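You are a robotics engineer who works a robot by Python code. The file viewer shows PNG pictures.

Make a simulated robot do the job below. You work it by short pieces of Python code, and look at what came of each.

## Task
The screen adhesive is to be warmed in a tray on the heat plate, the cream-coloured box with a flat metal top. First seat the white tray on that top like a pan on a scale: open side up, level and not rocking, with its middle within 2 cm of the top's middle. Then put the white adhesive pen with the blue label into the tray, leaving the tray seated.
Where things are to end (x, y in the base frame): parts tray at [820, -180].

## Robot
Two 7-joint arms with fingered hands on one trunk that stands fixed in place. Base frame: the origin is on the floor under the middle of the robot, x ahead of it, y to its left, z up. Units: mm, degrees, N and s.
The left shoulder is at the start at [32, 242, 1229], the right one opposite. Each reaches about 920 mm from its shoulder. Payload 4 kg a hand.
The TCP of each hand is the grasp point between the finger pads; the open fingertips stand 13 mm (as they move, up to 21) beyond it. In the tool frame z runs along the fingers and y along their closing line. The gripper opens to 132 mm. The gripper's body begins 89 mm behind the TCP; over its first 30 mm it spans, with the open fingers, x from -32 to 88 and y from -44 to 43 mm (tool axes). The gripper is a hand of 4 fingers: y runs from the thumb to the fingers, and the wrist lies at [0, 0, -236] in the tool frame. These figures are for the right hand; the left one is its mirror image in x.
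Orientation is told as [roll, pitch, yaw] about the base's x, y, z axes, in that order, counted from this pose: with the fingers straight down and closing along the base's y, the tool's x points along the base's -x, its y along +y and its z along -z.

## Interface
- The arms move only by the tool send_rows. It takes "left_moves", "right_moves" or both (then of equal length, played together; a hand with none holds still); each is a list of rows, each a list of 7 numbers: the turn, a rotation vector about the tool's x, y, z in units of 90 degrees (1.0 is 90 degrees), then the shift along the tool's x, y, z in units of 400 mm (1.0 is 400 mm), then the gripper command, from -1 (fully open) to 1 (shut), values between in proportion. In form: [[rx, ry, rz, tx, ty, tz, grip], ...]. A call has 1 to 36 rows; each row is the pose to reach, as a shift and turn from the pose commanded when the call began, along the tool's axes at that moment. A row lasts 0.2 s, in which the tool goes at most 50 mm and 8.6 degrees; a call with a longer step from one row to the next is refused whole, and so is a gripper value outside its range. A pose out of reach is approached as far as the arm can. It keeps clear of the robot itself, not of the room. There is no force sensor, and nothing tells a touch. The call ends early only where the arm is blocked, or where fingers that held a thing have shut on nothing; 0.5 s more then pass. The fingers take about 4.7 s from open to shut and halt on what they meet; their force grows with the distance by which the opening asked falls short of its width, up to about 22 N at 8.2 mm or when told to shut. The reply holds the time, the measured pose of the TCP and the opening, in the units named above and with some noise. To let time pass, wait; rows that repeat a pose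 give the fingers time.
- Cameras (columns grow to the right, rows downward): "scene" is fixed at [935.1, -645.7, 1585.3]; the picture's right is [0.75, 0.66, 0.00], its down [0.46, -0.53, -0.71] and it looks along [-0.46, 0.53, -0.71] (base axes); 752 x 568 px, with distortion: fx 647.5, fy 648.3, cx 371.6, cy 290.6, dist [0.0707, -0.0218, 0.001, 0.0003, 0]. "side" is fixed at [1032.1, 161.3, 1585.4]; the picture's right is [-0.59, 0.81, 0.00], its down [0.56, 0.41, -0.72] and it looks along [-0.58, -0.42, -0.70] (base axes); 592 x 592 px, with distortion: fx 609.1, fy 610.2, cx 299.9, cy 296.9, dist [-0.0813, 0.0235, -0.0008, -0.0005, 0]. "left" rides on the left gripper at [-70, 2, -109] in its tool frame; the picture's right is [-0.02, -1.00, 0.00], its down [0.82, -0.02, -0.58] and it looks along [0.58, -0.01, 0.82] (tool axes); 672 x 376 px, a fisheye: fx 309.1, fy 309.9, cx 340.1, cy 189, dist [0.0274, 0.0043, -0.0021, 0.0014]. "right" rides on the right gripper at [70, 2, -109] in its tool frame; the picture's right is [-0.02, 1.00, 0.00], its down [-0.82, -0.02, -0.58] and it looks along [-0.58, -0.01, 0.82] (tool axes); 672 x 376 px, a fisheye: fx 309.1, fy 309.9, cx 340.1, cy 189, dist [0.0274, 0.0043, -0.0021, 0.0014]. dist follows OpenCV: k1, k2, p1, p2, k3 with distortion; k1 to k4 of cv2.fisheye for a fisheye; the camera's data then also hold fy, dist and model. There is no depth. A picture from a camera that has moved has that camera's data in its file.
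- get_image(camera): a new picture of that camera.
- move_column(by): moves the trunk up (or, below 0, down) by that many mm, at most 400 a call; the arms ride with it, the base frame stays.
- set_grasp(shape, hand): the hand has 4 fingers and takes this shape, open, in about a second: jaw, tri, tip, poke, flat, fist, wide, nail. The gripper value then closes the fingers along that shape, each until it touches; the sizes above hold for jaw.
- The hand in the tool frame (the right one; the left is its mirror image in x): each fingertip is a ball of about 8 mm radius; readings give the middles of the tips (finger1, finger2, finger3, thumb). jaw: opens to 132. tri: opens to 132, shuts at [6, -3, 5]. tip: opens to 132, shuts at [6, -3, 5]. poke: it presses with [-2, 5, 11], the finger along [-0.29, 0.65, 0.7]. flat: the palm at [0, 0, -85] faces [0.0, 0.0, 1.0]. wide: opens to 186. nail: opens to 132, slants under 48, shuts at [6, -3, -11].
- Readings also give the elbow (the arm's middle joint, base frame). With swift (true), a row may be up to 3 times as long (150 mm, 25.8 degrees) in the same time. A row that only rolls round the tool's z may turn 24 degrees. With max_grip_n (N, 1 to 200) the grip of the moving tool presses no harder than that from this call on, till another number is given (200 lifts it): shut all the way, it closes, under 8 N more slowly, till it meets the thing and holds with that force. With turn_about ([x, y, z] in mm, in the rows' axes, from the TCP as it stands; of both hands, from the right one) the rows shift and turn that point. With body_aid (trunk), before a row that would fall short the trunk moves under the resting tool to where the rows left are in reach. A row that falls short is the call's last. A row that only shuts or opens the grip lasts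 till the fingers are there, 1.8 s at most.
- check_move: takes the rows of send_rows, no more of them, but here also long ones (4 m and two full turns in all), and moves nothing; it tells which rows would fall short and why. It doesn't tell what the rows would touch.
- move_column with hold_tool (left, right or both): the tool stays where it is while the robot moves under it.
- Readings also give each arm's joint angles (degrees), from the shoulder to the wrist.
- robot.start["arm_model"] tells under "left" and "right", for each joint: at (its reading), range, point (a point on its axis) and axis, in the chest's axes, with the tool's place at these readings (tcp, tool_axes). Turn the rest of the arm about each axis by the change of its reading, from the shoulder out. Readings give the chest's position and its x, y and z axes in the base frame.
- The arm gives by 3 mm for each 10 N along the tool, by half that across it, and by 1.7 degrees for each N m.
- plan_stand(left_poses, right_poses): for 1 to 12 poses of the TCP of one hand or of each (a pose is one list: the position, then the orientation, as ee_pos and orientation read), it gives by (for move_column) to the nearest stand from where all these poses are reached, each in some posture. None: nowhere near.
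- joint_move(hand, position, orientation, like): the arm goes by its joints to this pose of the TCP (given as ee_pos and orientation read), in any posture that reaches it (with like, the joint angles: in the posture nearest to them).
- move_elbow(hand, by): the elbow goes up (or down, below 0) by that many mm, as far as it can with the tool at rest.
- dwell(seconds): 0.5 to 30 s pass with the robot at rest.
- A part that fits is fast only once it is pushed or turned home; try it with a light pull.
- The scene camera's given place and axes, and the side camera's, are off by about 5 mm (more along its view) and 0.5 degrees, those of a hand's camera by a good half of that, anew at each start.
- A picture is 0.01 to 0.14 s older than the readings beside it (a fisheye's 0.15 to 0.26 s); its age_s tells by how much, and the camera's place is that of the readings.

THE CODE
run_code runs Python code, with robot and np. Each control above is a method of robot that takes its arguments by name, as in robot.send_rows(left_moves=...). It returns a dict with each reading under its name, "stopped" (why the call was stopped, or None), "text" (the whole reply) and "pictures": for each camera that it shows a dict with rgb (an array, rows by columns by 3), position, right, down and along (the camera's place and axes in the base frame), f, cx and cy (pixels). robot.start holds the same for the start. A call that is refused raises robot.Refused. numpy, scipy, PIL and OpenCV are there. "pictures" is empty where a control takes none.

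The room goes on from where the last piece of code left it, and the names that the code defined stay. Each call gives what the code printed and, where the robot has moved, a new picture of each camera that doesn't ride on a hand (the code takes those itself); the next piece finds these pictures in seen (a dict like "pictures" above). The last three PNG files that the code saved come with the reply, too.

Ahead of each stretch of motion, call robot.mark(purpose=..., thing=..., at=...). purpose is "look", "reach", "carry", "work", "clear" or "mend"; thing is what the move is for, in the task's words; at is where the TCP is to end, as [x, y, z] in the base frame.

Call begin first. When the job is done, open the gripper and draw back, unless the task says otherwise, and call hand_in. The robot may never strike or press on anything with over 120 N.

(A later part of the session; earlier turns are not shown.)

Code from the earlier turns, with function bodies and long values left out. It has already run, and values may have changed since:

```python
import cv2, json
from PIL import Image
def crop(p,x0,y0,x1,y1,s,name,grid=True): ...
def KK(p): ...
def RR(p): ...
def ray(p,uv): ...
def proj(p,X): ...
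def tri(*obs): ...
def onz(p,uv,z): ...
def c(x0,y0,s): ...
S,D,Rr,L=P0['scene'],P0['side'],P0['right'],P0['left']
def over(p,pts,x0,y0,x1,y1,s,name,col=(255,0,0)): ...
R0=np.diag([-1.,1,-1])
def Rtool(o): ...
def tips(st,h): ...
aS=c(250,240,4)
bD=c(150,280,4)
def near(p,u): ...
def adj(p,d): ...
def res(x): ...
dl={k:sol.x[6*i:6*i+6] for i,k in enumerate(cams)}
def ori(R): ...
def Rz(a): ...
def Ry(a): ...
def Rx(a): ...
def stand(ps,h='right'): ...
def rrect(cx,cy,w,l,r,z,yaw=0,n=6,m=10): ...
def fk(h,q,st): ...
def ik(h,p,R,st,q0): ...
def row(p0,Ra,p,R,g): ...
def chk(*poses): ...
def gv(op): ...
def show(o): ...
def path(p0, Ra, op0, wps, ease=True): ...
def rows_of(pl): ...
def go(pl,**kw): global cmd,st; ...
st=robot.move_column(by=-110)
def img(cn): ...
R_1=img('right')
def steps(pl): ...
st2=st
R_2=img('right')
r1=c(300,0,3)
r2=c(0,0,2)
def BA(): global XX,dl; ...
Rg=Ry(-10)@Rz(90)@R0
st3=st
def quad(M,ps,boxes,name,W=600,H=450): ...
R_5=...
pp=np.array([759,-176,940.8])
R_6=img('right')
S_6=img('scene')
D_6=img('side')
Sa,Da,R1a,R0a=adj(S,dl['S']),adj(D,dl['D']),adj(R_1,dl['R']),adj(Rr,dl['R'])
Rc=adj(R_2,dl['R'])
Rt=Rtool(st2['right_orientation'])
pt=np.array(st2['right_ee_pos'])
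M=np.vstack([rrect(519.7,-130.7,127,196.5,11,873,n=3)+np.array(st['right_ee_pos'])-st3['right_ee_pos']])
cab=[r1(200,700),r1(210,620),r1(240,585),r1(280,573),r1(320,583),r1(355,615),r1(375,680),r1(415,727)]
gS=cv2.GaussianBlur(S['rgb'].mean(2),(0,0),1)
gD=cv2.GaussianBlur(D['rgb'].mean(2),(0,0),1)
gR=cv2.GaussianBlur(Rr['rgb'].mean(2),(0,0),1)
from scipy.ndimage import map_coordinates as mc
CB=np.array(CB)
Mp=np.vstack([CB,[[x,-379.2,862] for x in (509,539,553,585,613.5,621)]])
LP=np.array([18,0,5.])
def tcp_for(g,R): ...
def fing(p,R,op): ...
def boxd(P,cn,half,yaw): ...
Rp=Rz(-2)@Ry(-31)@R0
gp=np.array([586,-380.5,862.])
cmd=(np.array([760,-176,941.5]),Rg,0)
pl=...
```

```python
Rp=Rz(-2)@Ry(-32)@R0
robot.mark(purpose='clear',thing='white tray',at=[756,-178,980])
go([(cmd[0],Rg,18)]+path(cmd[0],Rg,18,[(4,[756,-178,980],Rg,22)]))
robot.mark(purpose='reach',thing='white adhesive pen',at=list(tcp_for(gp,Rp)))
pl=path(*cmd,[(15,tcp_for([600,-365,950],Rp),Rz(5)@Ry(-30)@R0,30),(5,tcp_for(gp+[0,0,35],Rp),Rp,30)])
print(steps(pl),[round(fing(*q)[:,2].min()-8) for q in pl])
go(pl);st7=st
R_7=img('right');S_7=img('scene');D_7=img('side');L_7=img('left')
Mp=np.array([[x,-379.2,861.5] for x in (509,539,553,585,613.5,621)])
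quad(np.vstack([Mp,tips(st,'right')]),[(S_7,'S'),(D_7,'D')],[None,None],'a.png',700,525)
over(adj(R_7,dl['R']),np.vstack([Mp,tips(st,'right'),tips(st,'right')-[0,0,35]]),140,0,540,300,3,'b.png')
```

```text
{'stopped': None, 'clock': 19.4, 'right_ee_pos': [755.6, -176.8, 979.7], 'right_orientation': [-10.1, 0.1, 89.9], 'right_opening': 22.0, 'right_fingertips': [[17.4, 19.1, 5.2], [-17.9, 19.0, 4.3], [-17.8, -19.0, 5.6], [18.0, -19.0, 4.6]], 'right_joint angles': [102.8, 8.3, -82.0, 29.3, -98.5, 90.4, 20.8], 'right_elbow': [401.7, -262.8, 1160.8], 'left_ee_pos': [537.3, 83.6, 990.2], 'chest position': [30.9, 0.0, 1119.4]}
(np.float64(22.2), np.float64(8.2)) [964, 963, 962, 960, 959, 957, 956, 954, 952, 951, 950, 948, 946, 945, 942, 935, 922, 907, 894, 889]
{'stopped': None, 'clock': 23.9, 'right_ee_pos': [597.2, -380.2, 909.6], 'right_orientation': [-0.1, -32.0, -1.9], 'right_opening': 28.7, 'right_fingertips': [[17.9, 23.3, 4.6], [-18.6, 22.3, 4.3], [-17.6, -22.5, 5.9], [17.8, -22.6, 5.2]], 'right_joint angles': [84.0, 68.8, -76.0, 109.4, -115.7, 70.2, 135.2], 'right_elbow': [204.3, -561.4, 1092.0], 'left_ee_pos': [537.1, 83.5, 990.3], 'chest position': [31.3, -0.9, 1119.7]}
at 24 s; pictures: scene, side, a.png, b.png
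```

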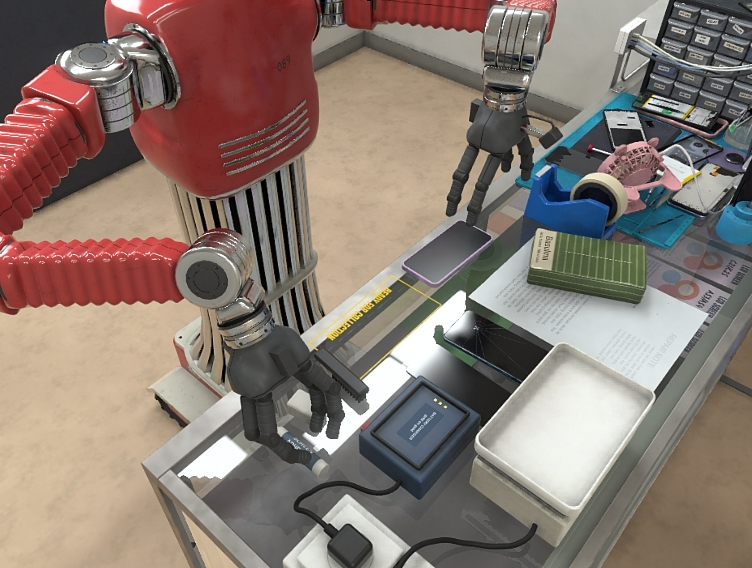

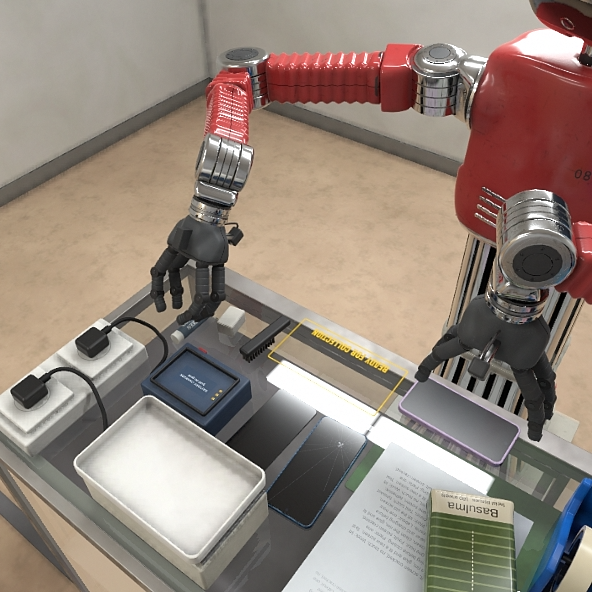

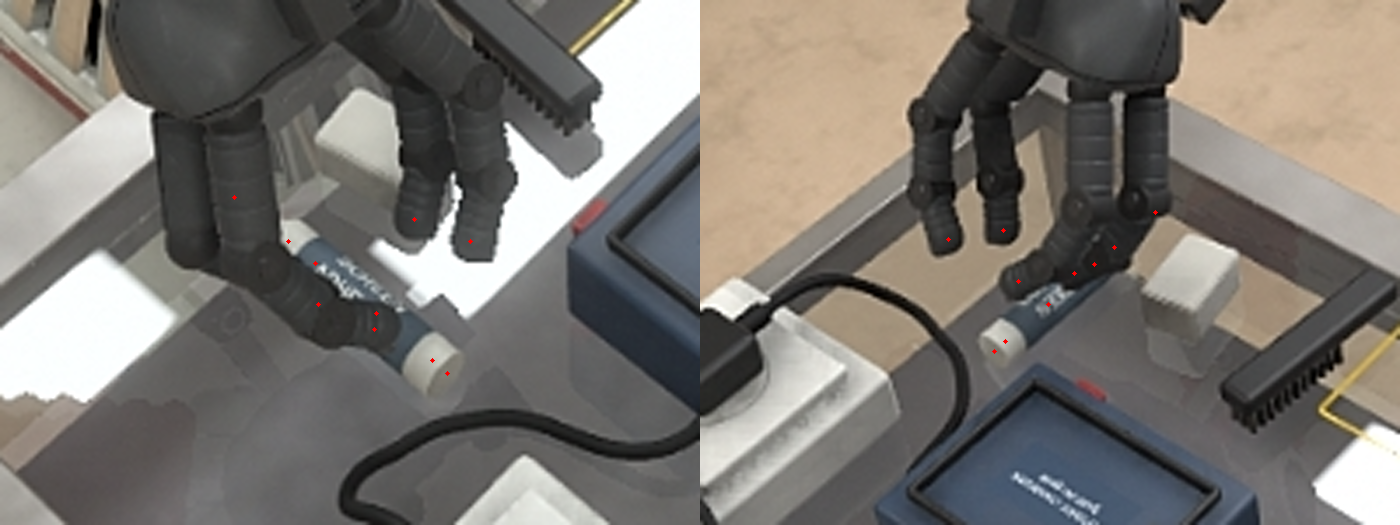

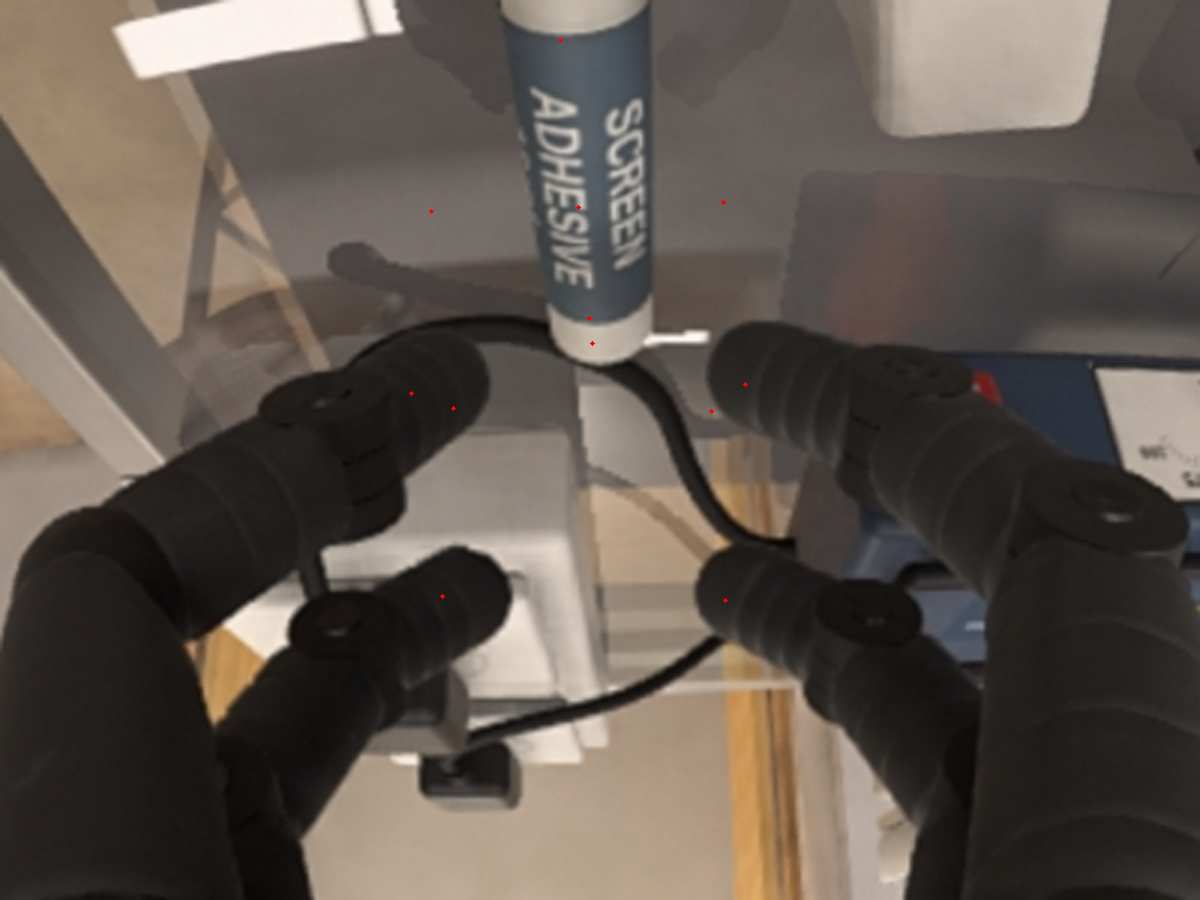

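```python
pk=cmd[0]+[1.2,-0.6,-34]
robot.mark(purpose='reach',thing='white adhesive pen',at=list(pk))
go(path(*cmd,[(5,pk,Rp,30)])+[(pk,Rp,11)]);st8=st
R_8=img('right');S_8=img('scene');D_8=img('side')
print(tips(st,'right').round(1))
quad(np.vstack([Mp]),[(S_8,'S'),(D_8,'D')],[None,None],'a.png',700,525)
over(adj(R_8,dl['R']),np.vstack([Mp]),140,0,540,300,3,'b.png')
```

```text
{'stopped': None, 'clock': 26.5, 'right_ee_pos': [599.8, -379.8, 875.2], 'right_orientation': [-0.1, -32.0, -1.8], 'right_opening': 12.8, 'right_fingertips': [[18.3, 14.9, 4.7], [-17.7, 7.4, 1.6], [-18.1, -4.8, 1.1], [18.0, -13.6, 5.2]], 'right_joint angles': [80.3, 68.5, -77.1, 108.6, -118.8, 66.4, 136.2], 'right_elbow': [202.1, -558.4, 1080.0], 'left_ee_pos': [537.3, 83.5, 990.2], 'chest position': [31.5, -0.9, 1119.7]}
[[ 587.3 -364.5  861.5]
 [ 615.9 -372.9  883.2]
 [ 615.6 -385.1  883.9]
 [ 586.9 -393.   861.3]]
at 26 s; pictures: scene, side, a.png, b.png
```

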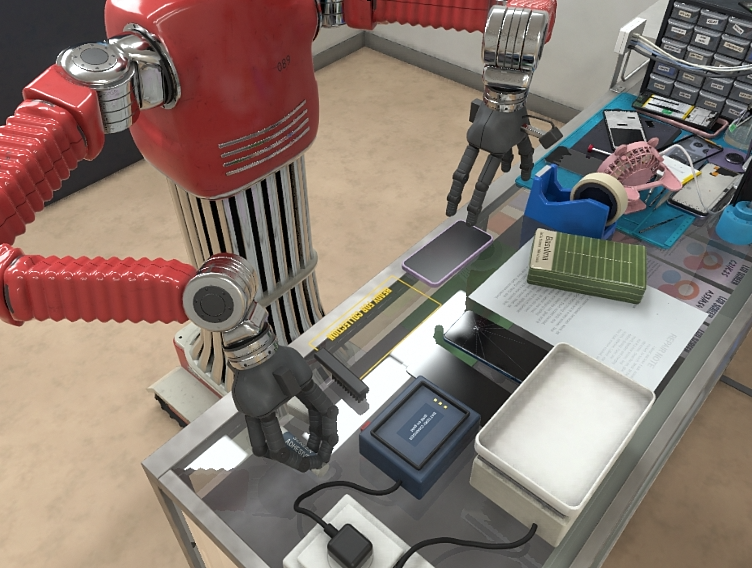

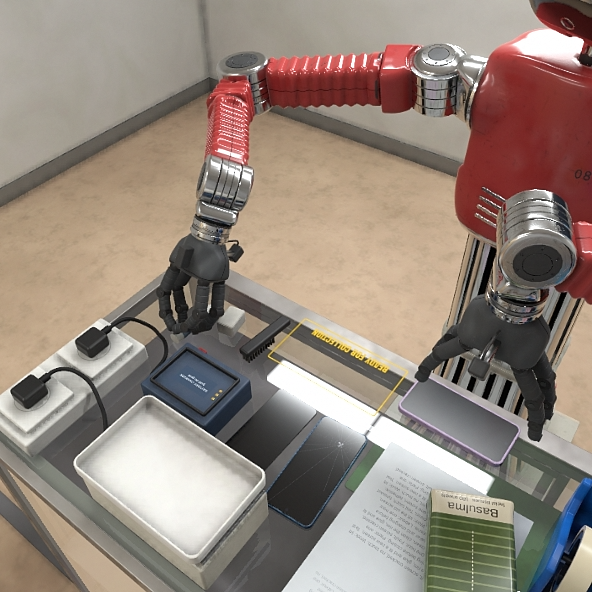

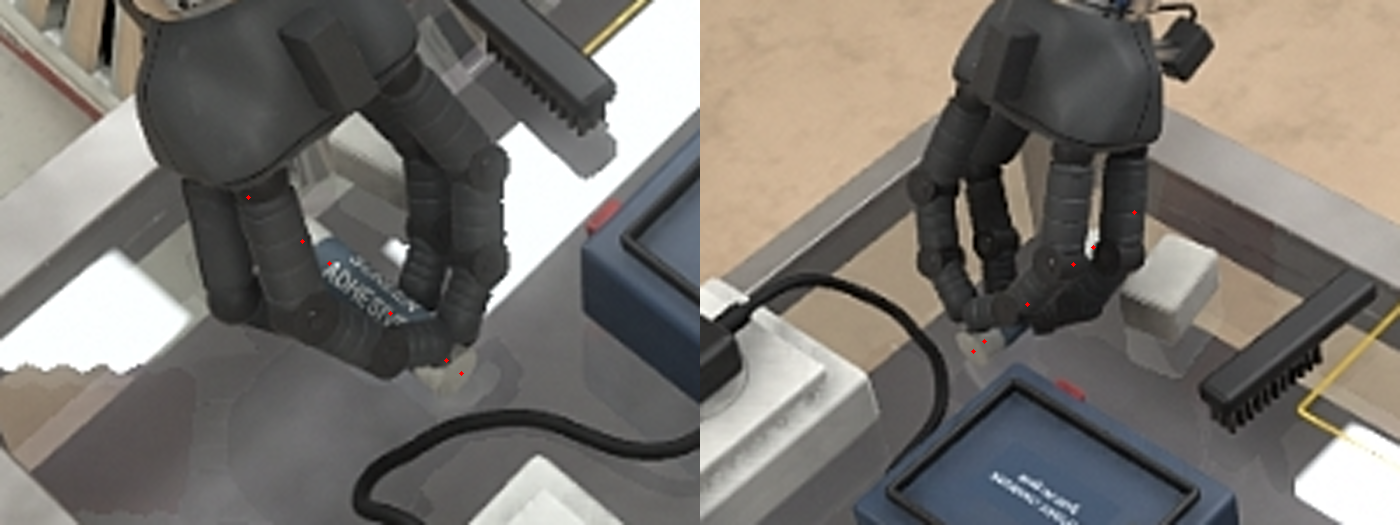

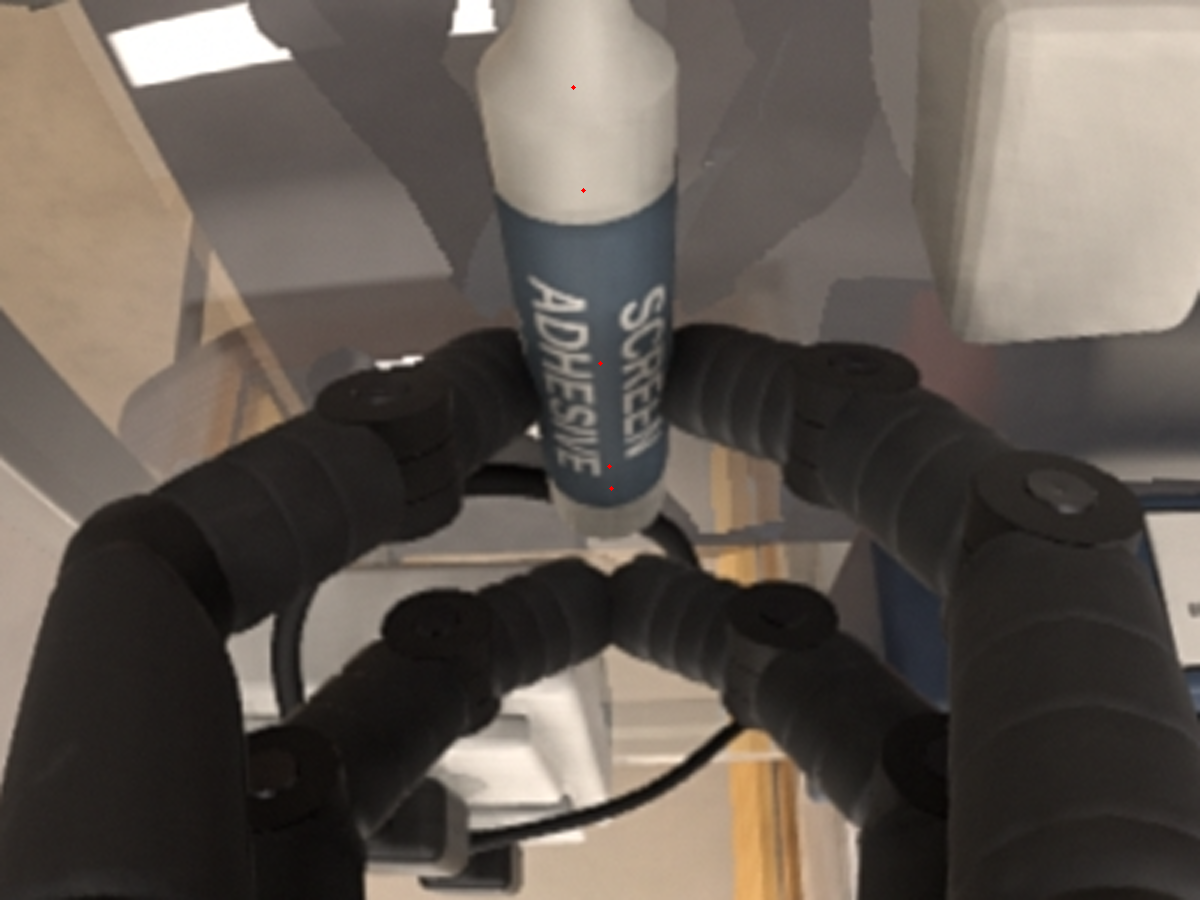

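```python
def fit_tray(Sp,Dp,x0):
    from scipy.optimize import minimize
    qs=[adj(Sp,dl['S']),adj(Dp,dl['D'])]
    gs=[cv2.GaussianBlur(q['rgb'].mean(2),(0,0),.8)-cv2.GaussianBlur(q['rgb'].mean(2),(0,0),2.2) for q in qs]
    B=rrect(0,0,126.5,196,11,0,m=30)
    def pts(x): return B@(Rz(x[3])@Ry(x[4])@Rx(x[5])).T+x[:3]
    def f(x): return -sum(np.clip(mc(g,proj(q,pts(x)).T[::-1],order=1),-10,25).mean() for g,q in zip(gs,qs))
    x0=np.array(x0,float);s=minimize(f,x0,method='Nelder-Mead',options=dict(initial_simplex=np.vstack([x0,x0+np.eye(6)*1.0]),xatol=.02,fatol=.001))
    return s.x.round(1),pts(s.x)
print('start',fit_tray(S,D,[519.7,-130.7,873,0,0,0])[0]);tx,TP=fit_tray(S_8,D_8,[824,-176,948,0,0,0]);print('now',tx)
robot.mark(purpose='carry',thing='white adhesive pen',at=[843,-165,954])
go(path(*cmd,[(6,pk+[0,0,50],Rp,11)]));st9=st
R_9=img('right');S_9=img('scene');D_9=img('side')
quad(Mp+[0,0,50],[(S_9,'S'),(D_9,'D')],[None,None],'a.png',700,525)
over(adj(R_9,dl['R']),Mp+[0,0,50],140,0,540,300,3,'b.png')
```

```text
start [ 5.187e+02 -1.300e+02  8.733e+02  0.000e+00  3.000e-01 -1.000e-01]
now [ 8.240e+02 -1.766e+02  9.496e+02 -1.000e-01  2.000e-01  4.000e-01]
{'stopped': None, 'clock': 28.2, 'right_ee_pos': [601.1, -381.4, 926.4], 'right_orientation': [0.0, -31.9, -2.0], 'right_opening': 12.8, 'right_fingertips': [[18.3, 14.9, 4.7], [-18.3, 7.8, 3.4], [-18.2, -5.9, 1.6], [18.0, -13.6, 5.2]], 'right_joint angles': [84.4, 68.4, -73.6, 108.9, -114.3, 72.5, 133.9], 'right_elbow': [206.8, -558.6, 1094.6], 'left_ee_pos': [537.3, 83.5, 990.1], 'chest position': [31.5, -0.9, 1119.7]}
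at 28 s; pictures: scene, side, a.png, b.png
```

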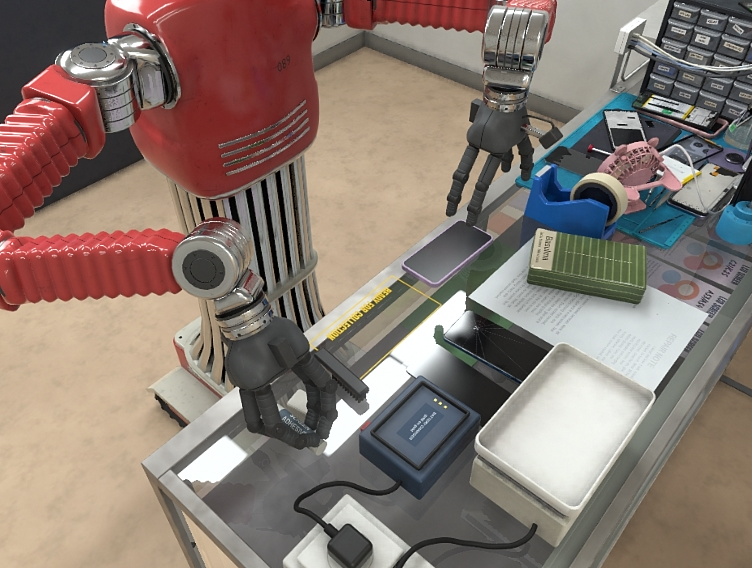

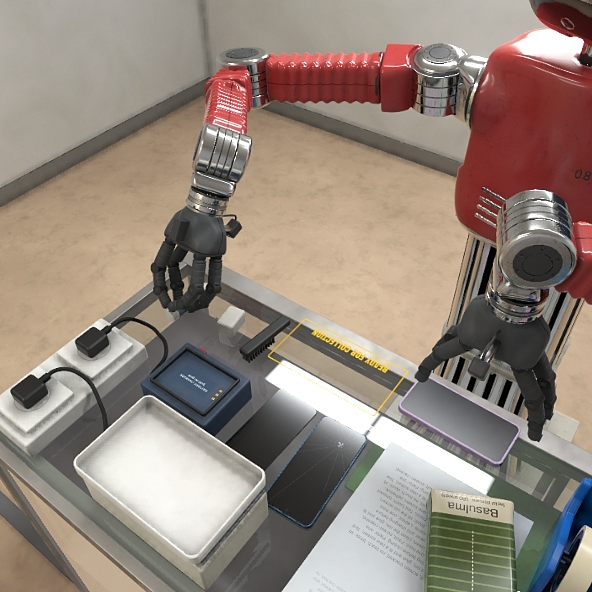

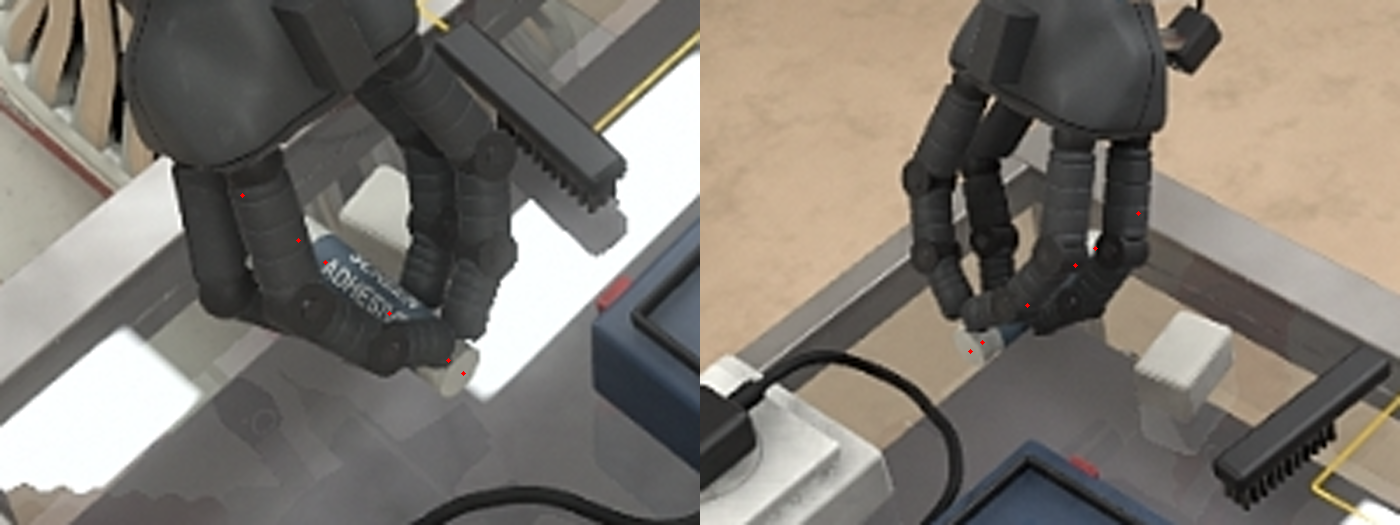

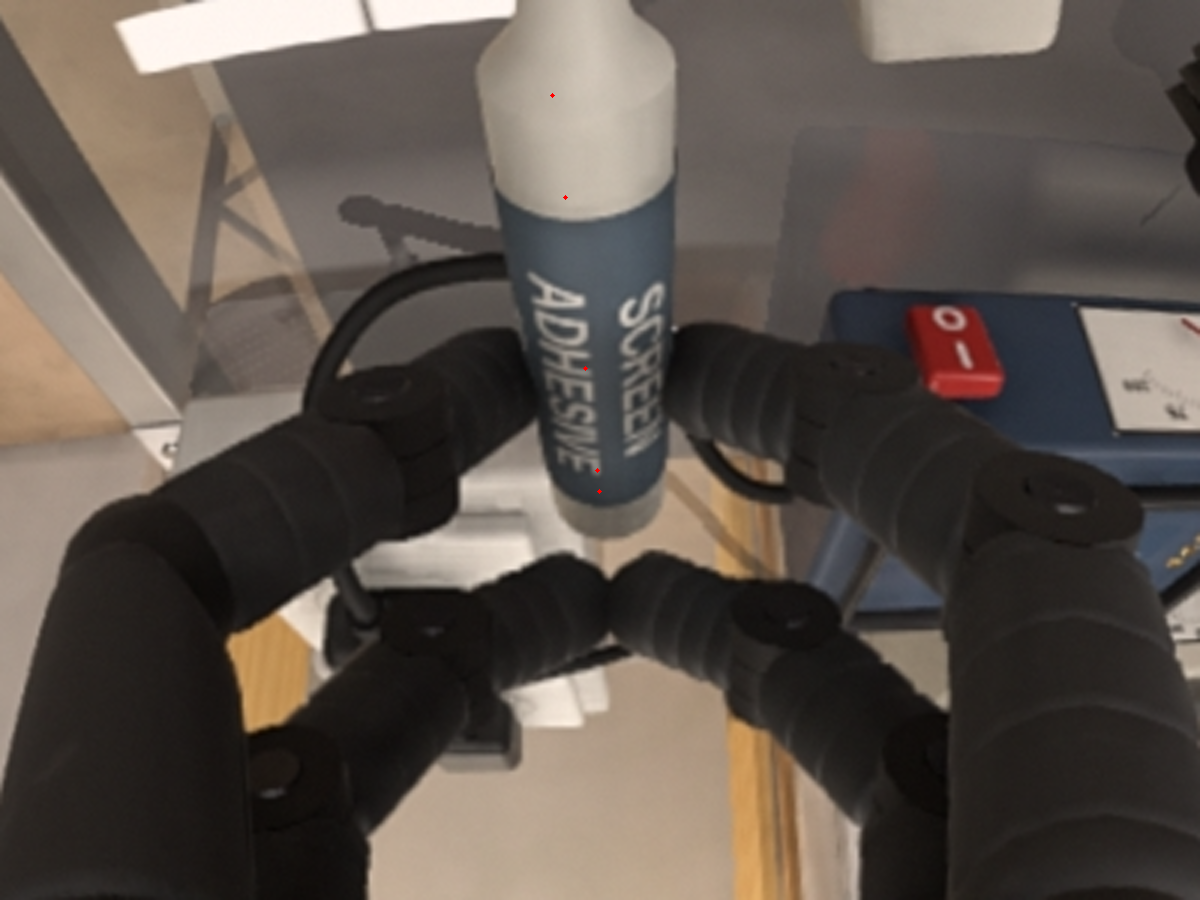

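```python
Rq=Rz(37)@Rx(-4)@Ry(-34.5)@R0
R8=Rtool(st8['right_orientation']);penT=(Mp-st8['right_ee_pos'])@R8
gq=np.array([833.5,-170,941.5])
cmd=(np.array([600.6,-381.0,925.8]),Rp,11)
Rm=Rz(8)@Rx(-1)@Ry(-32.5)@R0;Rn=Rz(33)@Rx(-3.5)@Ry(-34.3)@R0
pl=path(*cmd,[(6,tcp_for([635,-338,970],Rm),Rm,11),(8,tcp_for([800,-198,986],Rn),Rn,11),(4,tcp_for(gq+[0,0,26],Rq),Rq,11),(6,tcp_for(gq,Rq),Rq,11)])
PT=np.linspace(penT[0],penT[-1],30)
from scipy.spatial.distance import cdist
print(steps(pl),[int(cdist(PT@R.T+p,TP).min()) for p,R,o in pl],[int(cdist(fing(p,R,30),TP).min()-8) for p,R,o in pl[-8:]])
print((penT@Rq.T+pl[-1][0]).round(1))
t=robot.check_move(right_moves=rows_of(pl))['text'];print(t)
if t.startswith('every row'):
    robot.mark(purpose='carry',thing='white adhesive pen',at=list(pl[-1][0]))
    go(pl);st10=st
    R_10=img('right');S_10=img('scene');D_10=img('side')
    Mq=penT@Rtool(st['right_orientation']).T+st['right_ee_pos'];print(Mq.round(1),tips(st,'right').round(1),pl[-1][0])
    quad(np.vstack([Mq,TP[::4]]),[(S_10,'S'),(D_10,'D')],[(440,315,690,565),(50,342,300,592)],'a.png',700,700)
    over(adj(R_10,dl['R']),Mq,140,0,540,300,3,'b.png')
```

```text
(np.float64(33.1), np.float64(3.8)) [179, 170, 157, 143, 129, 114, 96, 73, 49, 35, 34, 35, 35, 34, 32, 26, 22, 19, 15, 12, 12, 13, 15, 16] [41, 35, 30, 25, 21, 17, 15, 14]
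[[ 772.7 -219.   938.3]
 [ 796.  -200.2  939.6]
 [ 806.8 -191.3  940.2]
 [ 831.7 -171.2  941.5]
 [ 853.8 -153.3  942.6]
 [ 859.6 -148.6  943. ]]
every row is in reach
right fingertips at the last pose, as now bent (base frame): [[824.0, -158.0, 940.0], [850.0, -145.0, 963.0], [858.0, -157.0, 965.0], [841.0, -181.0, 943.0]]
{'stopped': None, 'clock': 33.4, 'right_ee_pos': [842.0, -162.3, 956.0], 'right_orientation': [-5.3, -34.2, 39.6], 'right_opening': 12.5, 'right_fingertips': [[18.3, 14.9, 4.7], [-18.3, 7.8, 3.4], [-18.2, -5.7, 2.3], [18.0, -13.6, 5.2]], 'right_joint angles': [95.9, 11.0, -71.7, 26.3, -96.5, 64.2, 64.4], 'right_elbow': [401.4, -280.8, 1119.9], 'left_ee_pos': [537.0, 83.7, 990.3], 'chest position': [31.7, 0.7, 1115.2]}
[[ 771.8 -219.   938.9]
 [ 795.2 -200.3  940. ]
 [ 806.2 -191.5  940.5]
 [ 831.1 -171.6  941.7]
 [ 853.4 -153.8  942.8]
 [ 859.2 -149.1  943.1]] [[ 823.8 -158.7  940.7]
 [ 850.7 -145.4  962.9]
 [ 858.1 -156.6  964.8]
 [ 841.2 -181.2  942.6]] [ 842.48442487 -161.97933038  955.78107029]
at 33 s; pictures: scene, side, a.png, b.png
```

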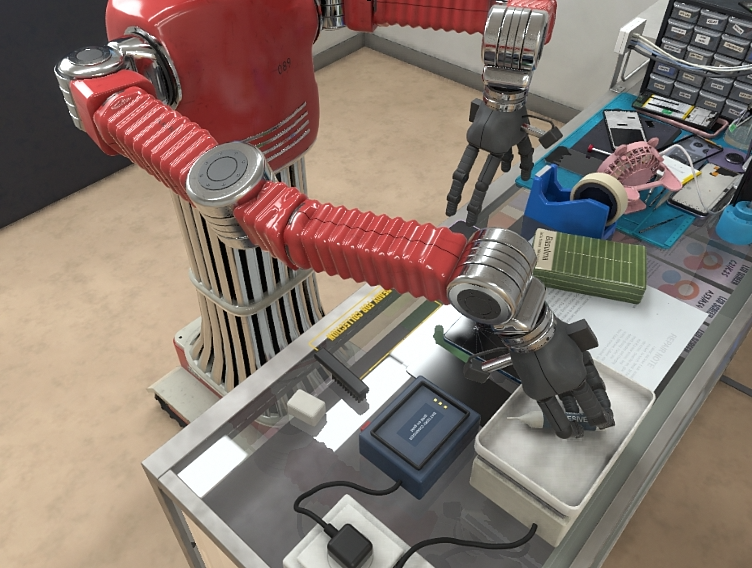

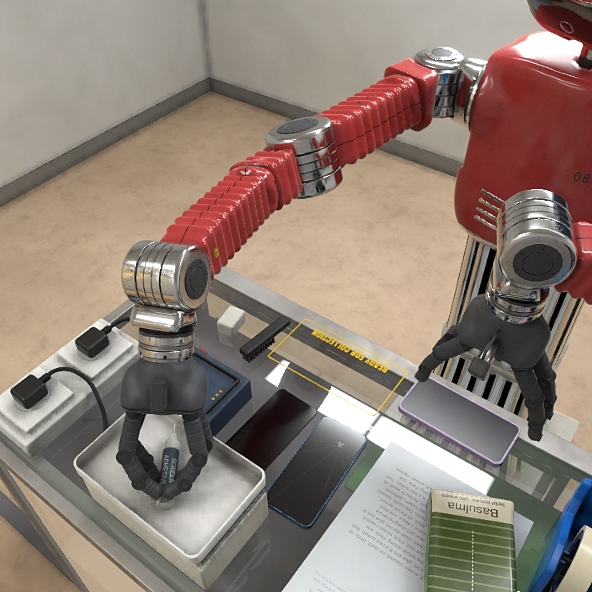

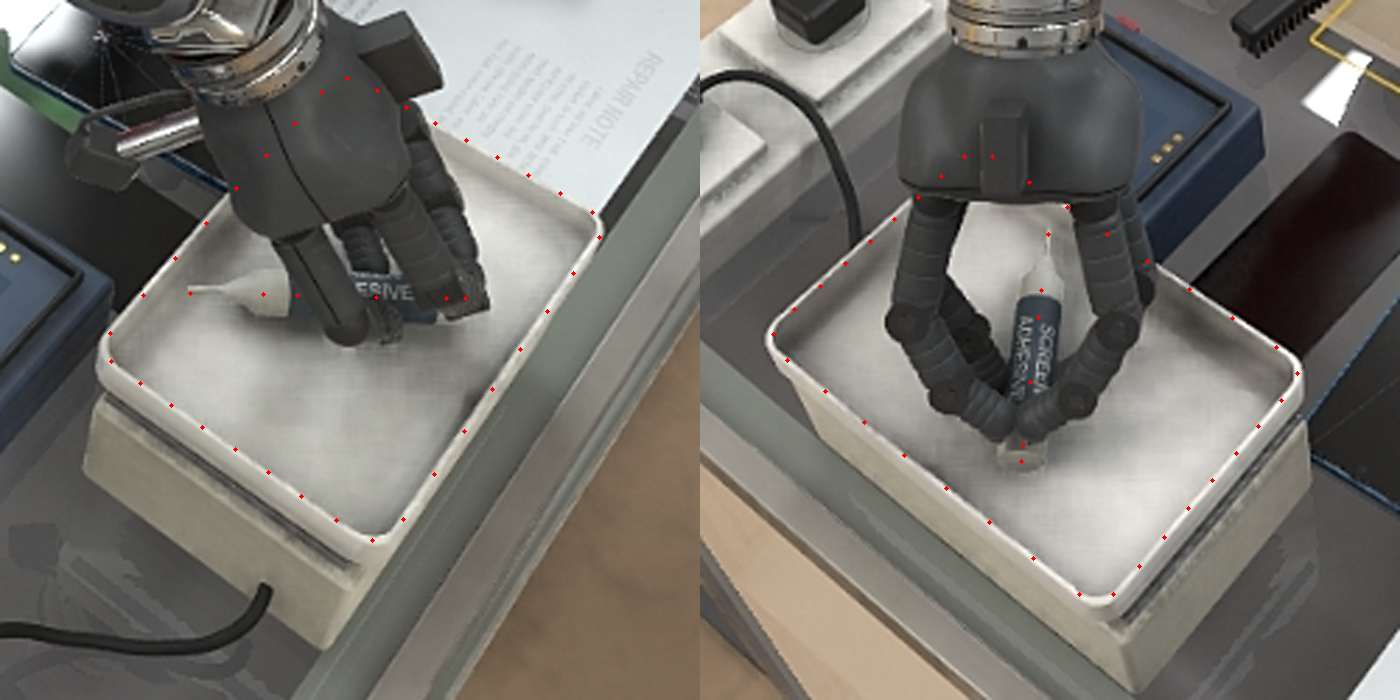

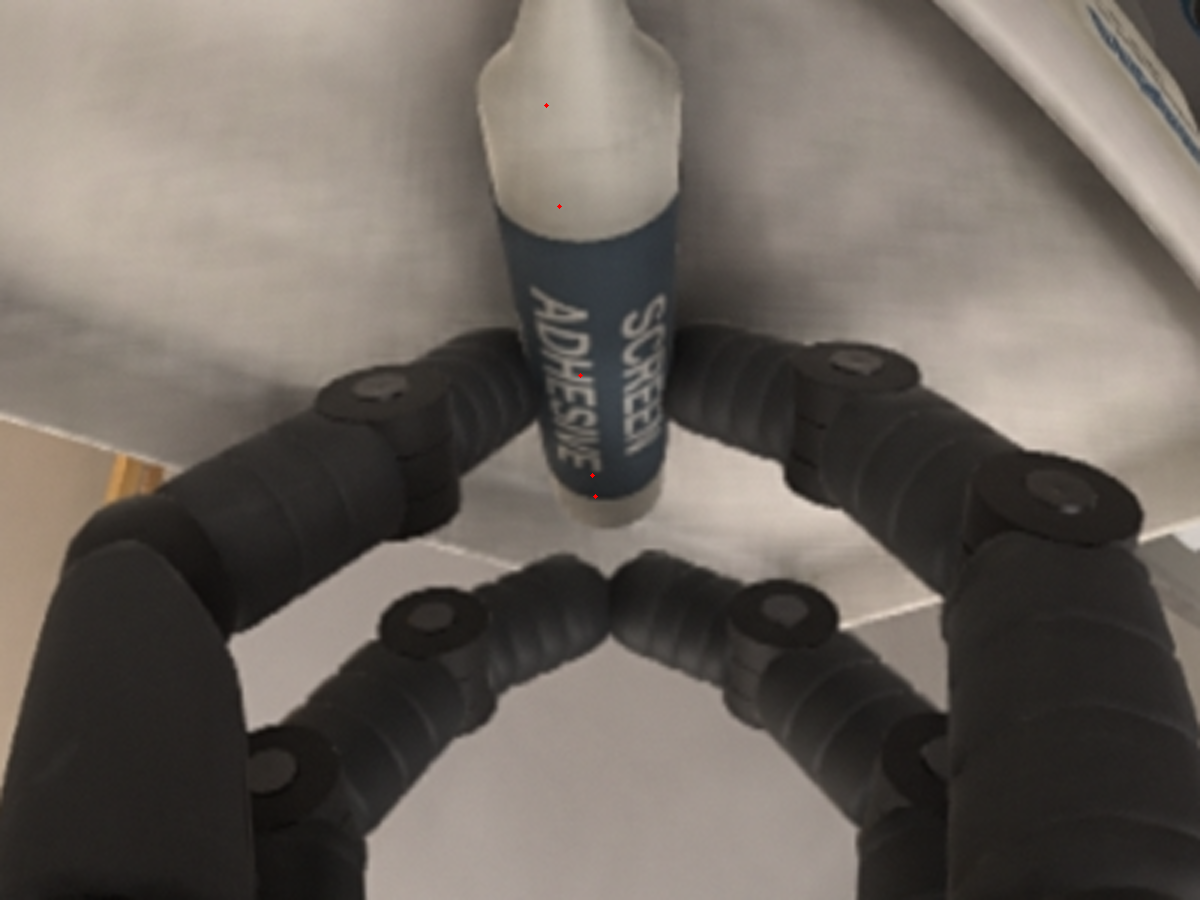

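```python
pe=np.array([700,-275,1075.]);Re=Rz(30)@Ry(-22)@R0
pl=[(cmd[0],Rq,30)]+path(cmd[0],Rq,30,[(5,cmd[0]+[-8,-5,45],Rq,36),(13,pe,Re,108)])+[(pe,Re,132)]
t=robot.check_move(right_moves=rows_of(pl))['text'];print(t,steps(pl))
if t.startswith('every row'):
    robot.mark(purpose='clear',thing='white adhesive pen',at=list(pe))
    go(pl)
    S_11=img('scene');D_11=img('side')
    tx,TP=fit_tray(S_11,D_11,[824,-176,949,0,0,0]);print('tray',list(tx))
    quad(TP[::8],[(S_11,'S'),(D_11,'D')],[(440,315,690,565),(50,342,300,592)],'a.png',700,700)
    Image.fromarray(cv2.resize(np.vstack([S['rgb'][200:568,200:752],S_11['rgb'][200:568,200:752]]),None,fx=1.6,fy=1.6,interpolation=cv2.INTER_CUBIC)).save('b.png')
```

```text
every row is in reach
right fingertips at the last pose, as now bent (base frame): [[678.0, -269.0, 1064.0], [710.0, -259.0, 1079.0], [717.0, -271.0, 1079.0], [693.0, -294.0, 1064.0]] (np.float64(20.3), np.float64(1.7))
{'stopped': None, 'clock': 39.3, 'right_ee_pos': [699.0, -274.7, 1075.0], 'right_orientation': [-0.5, -22.2, 30.0], 'right_opening': 132.2, 'right_fingertips': [[18.0, 74.3, 4.6], [-17.8, 74.1, 5.6], [-17.7, -74.2, 6.2], [18.3, -74.0, 5.6]], 'right_joint angles': [105.0, 37.8, -72.3, 66.4, -93.1, 91.3, 89.0], 'right_elbow': [338.9, -436.7, 1168.7], 'left_ee_pos': [537.3, 83.5, 990.1], 'chest position': [32.0, 0.6, 1115.1]}
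tray [np.float64(824.0), np.float64(-176.6), np.float64(949.7), np.float64(-0.1), np.float64(0.3), np.float64(0.3)]
at 39 s; pictures: scene, side, a.png, b.png
```

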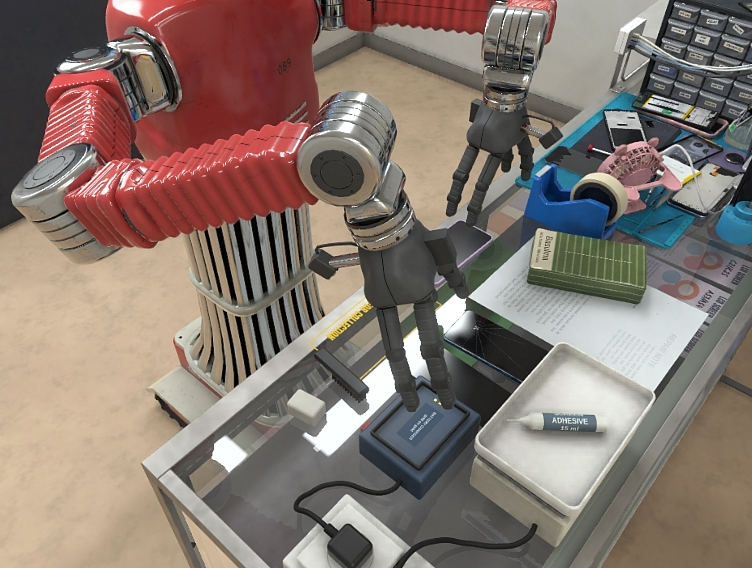

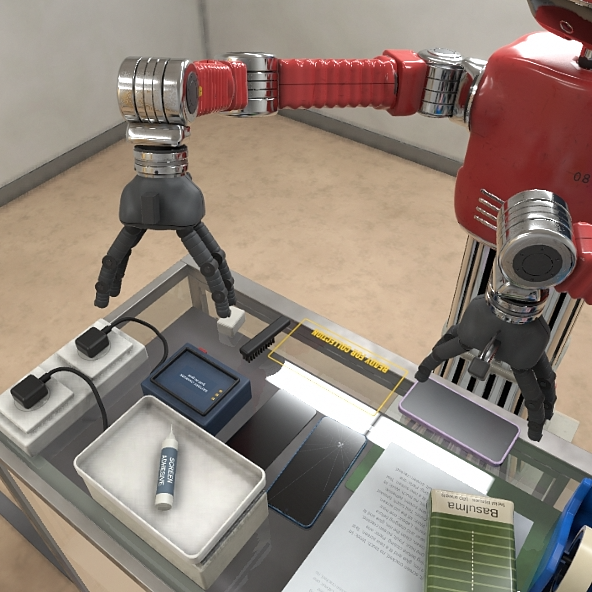

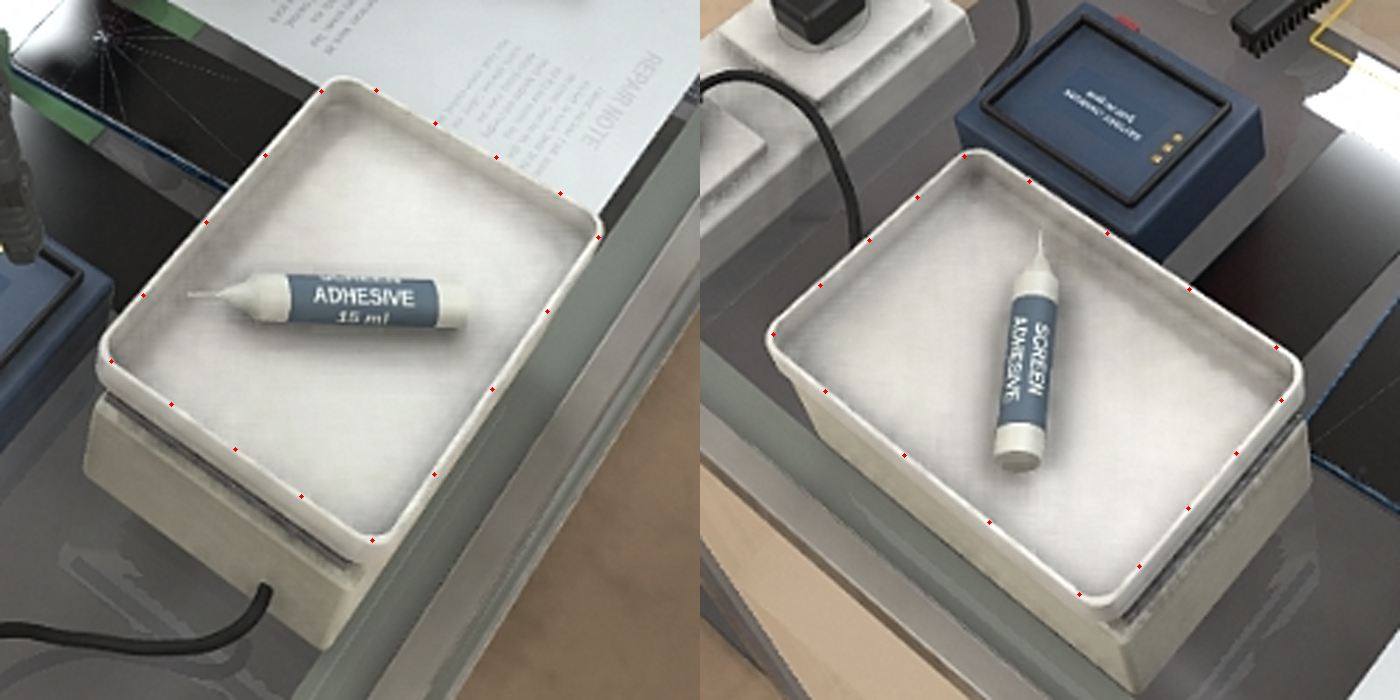

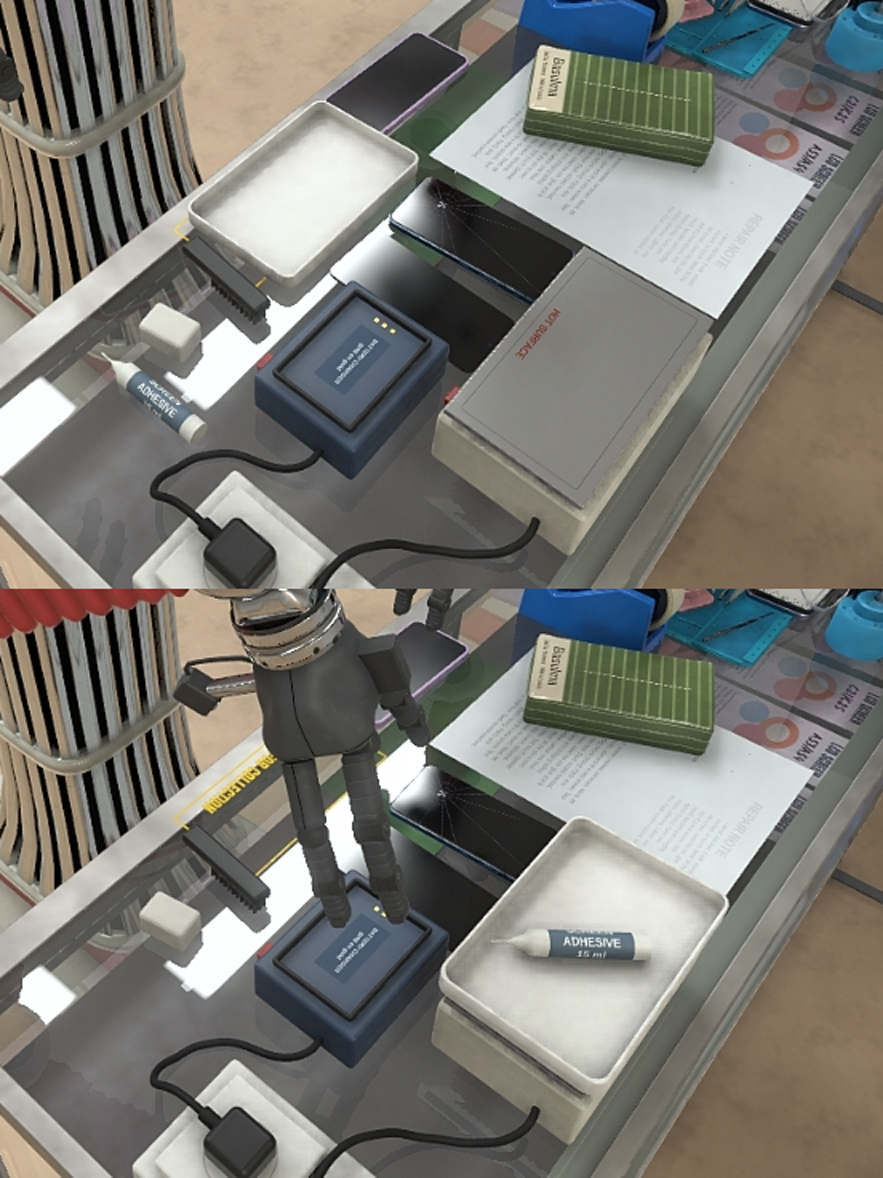

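Request:
hand_in()

```text
Handed in.
```

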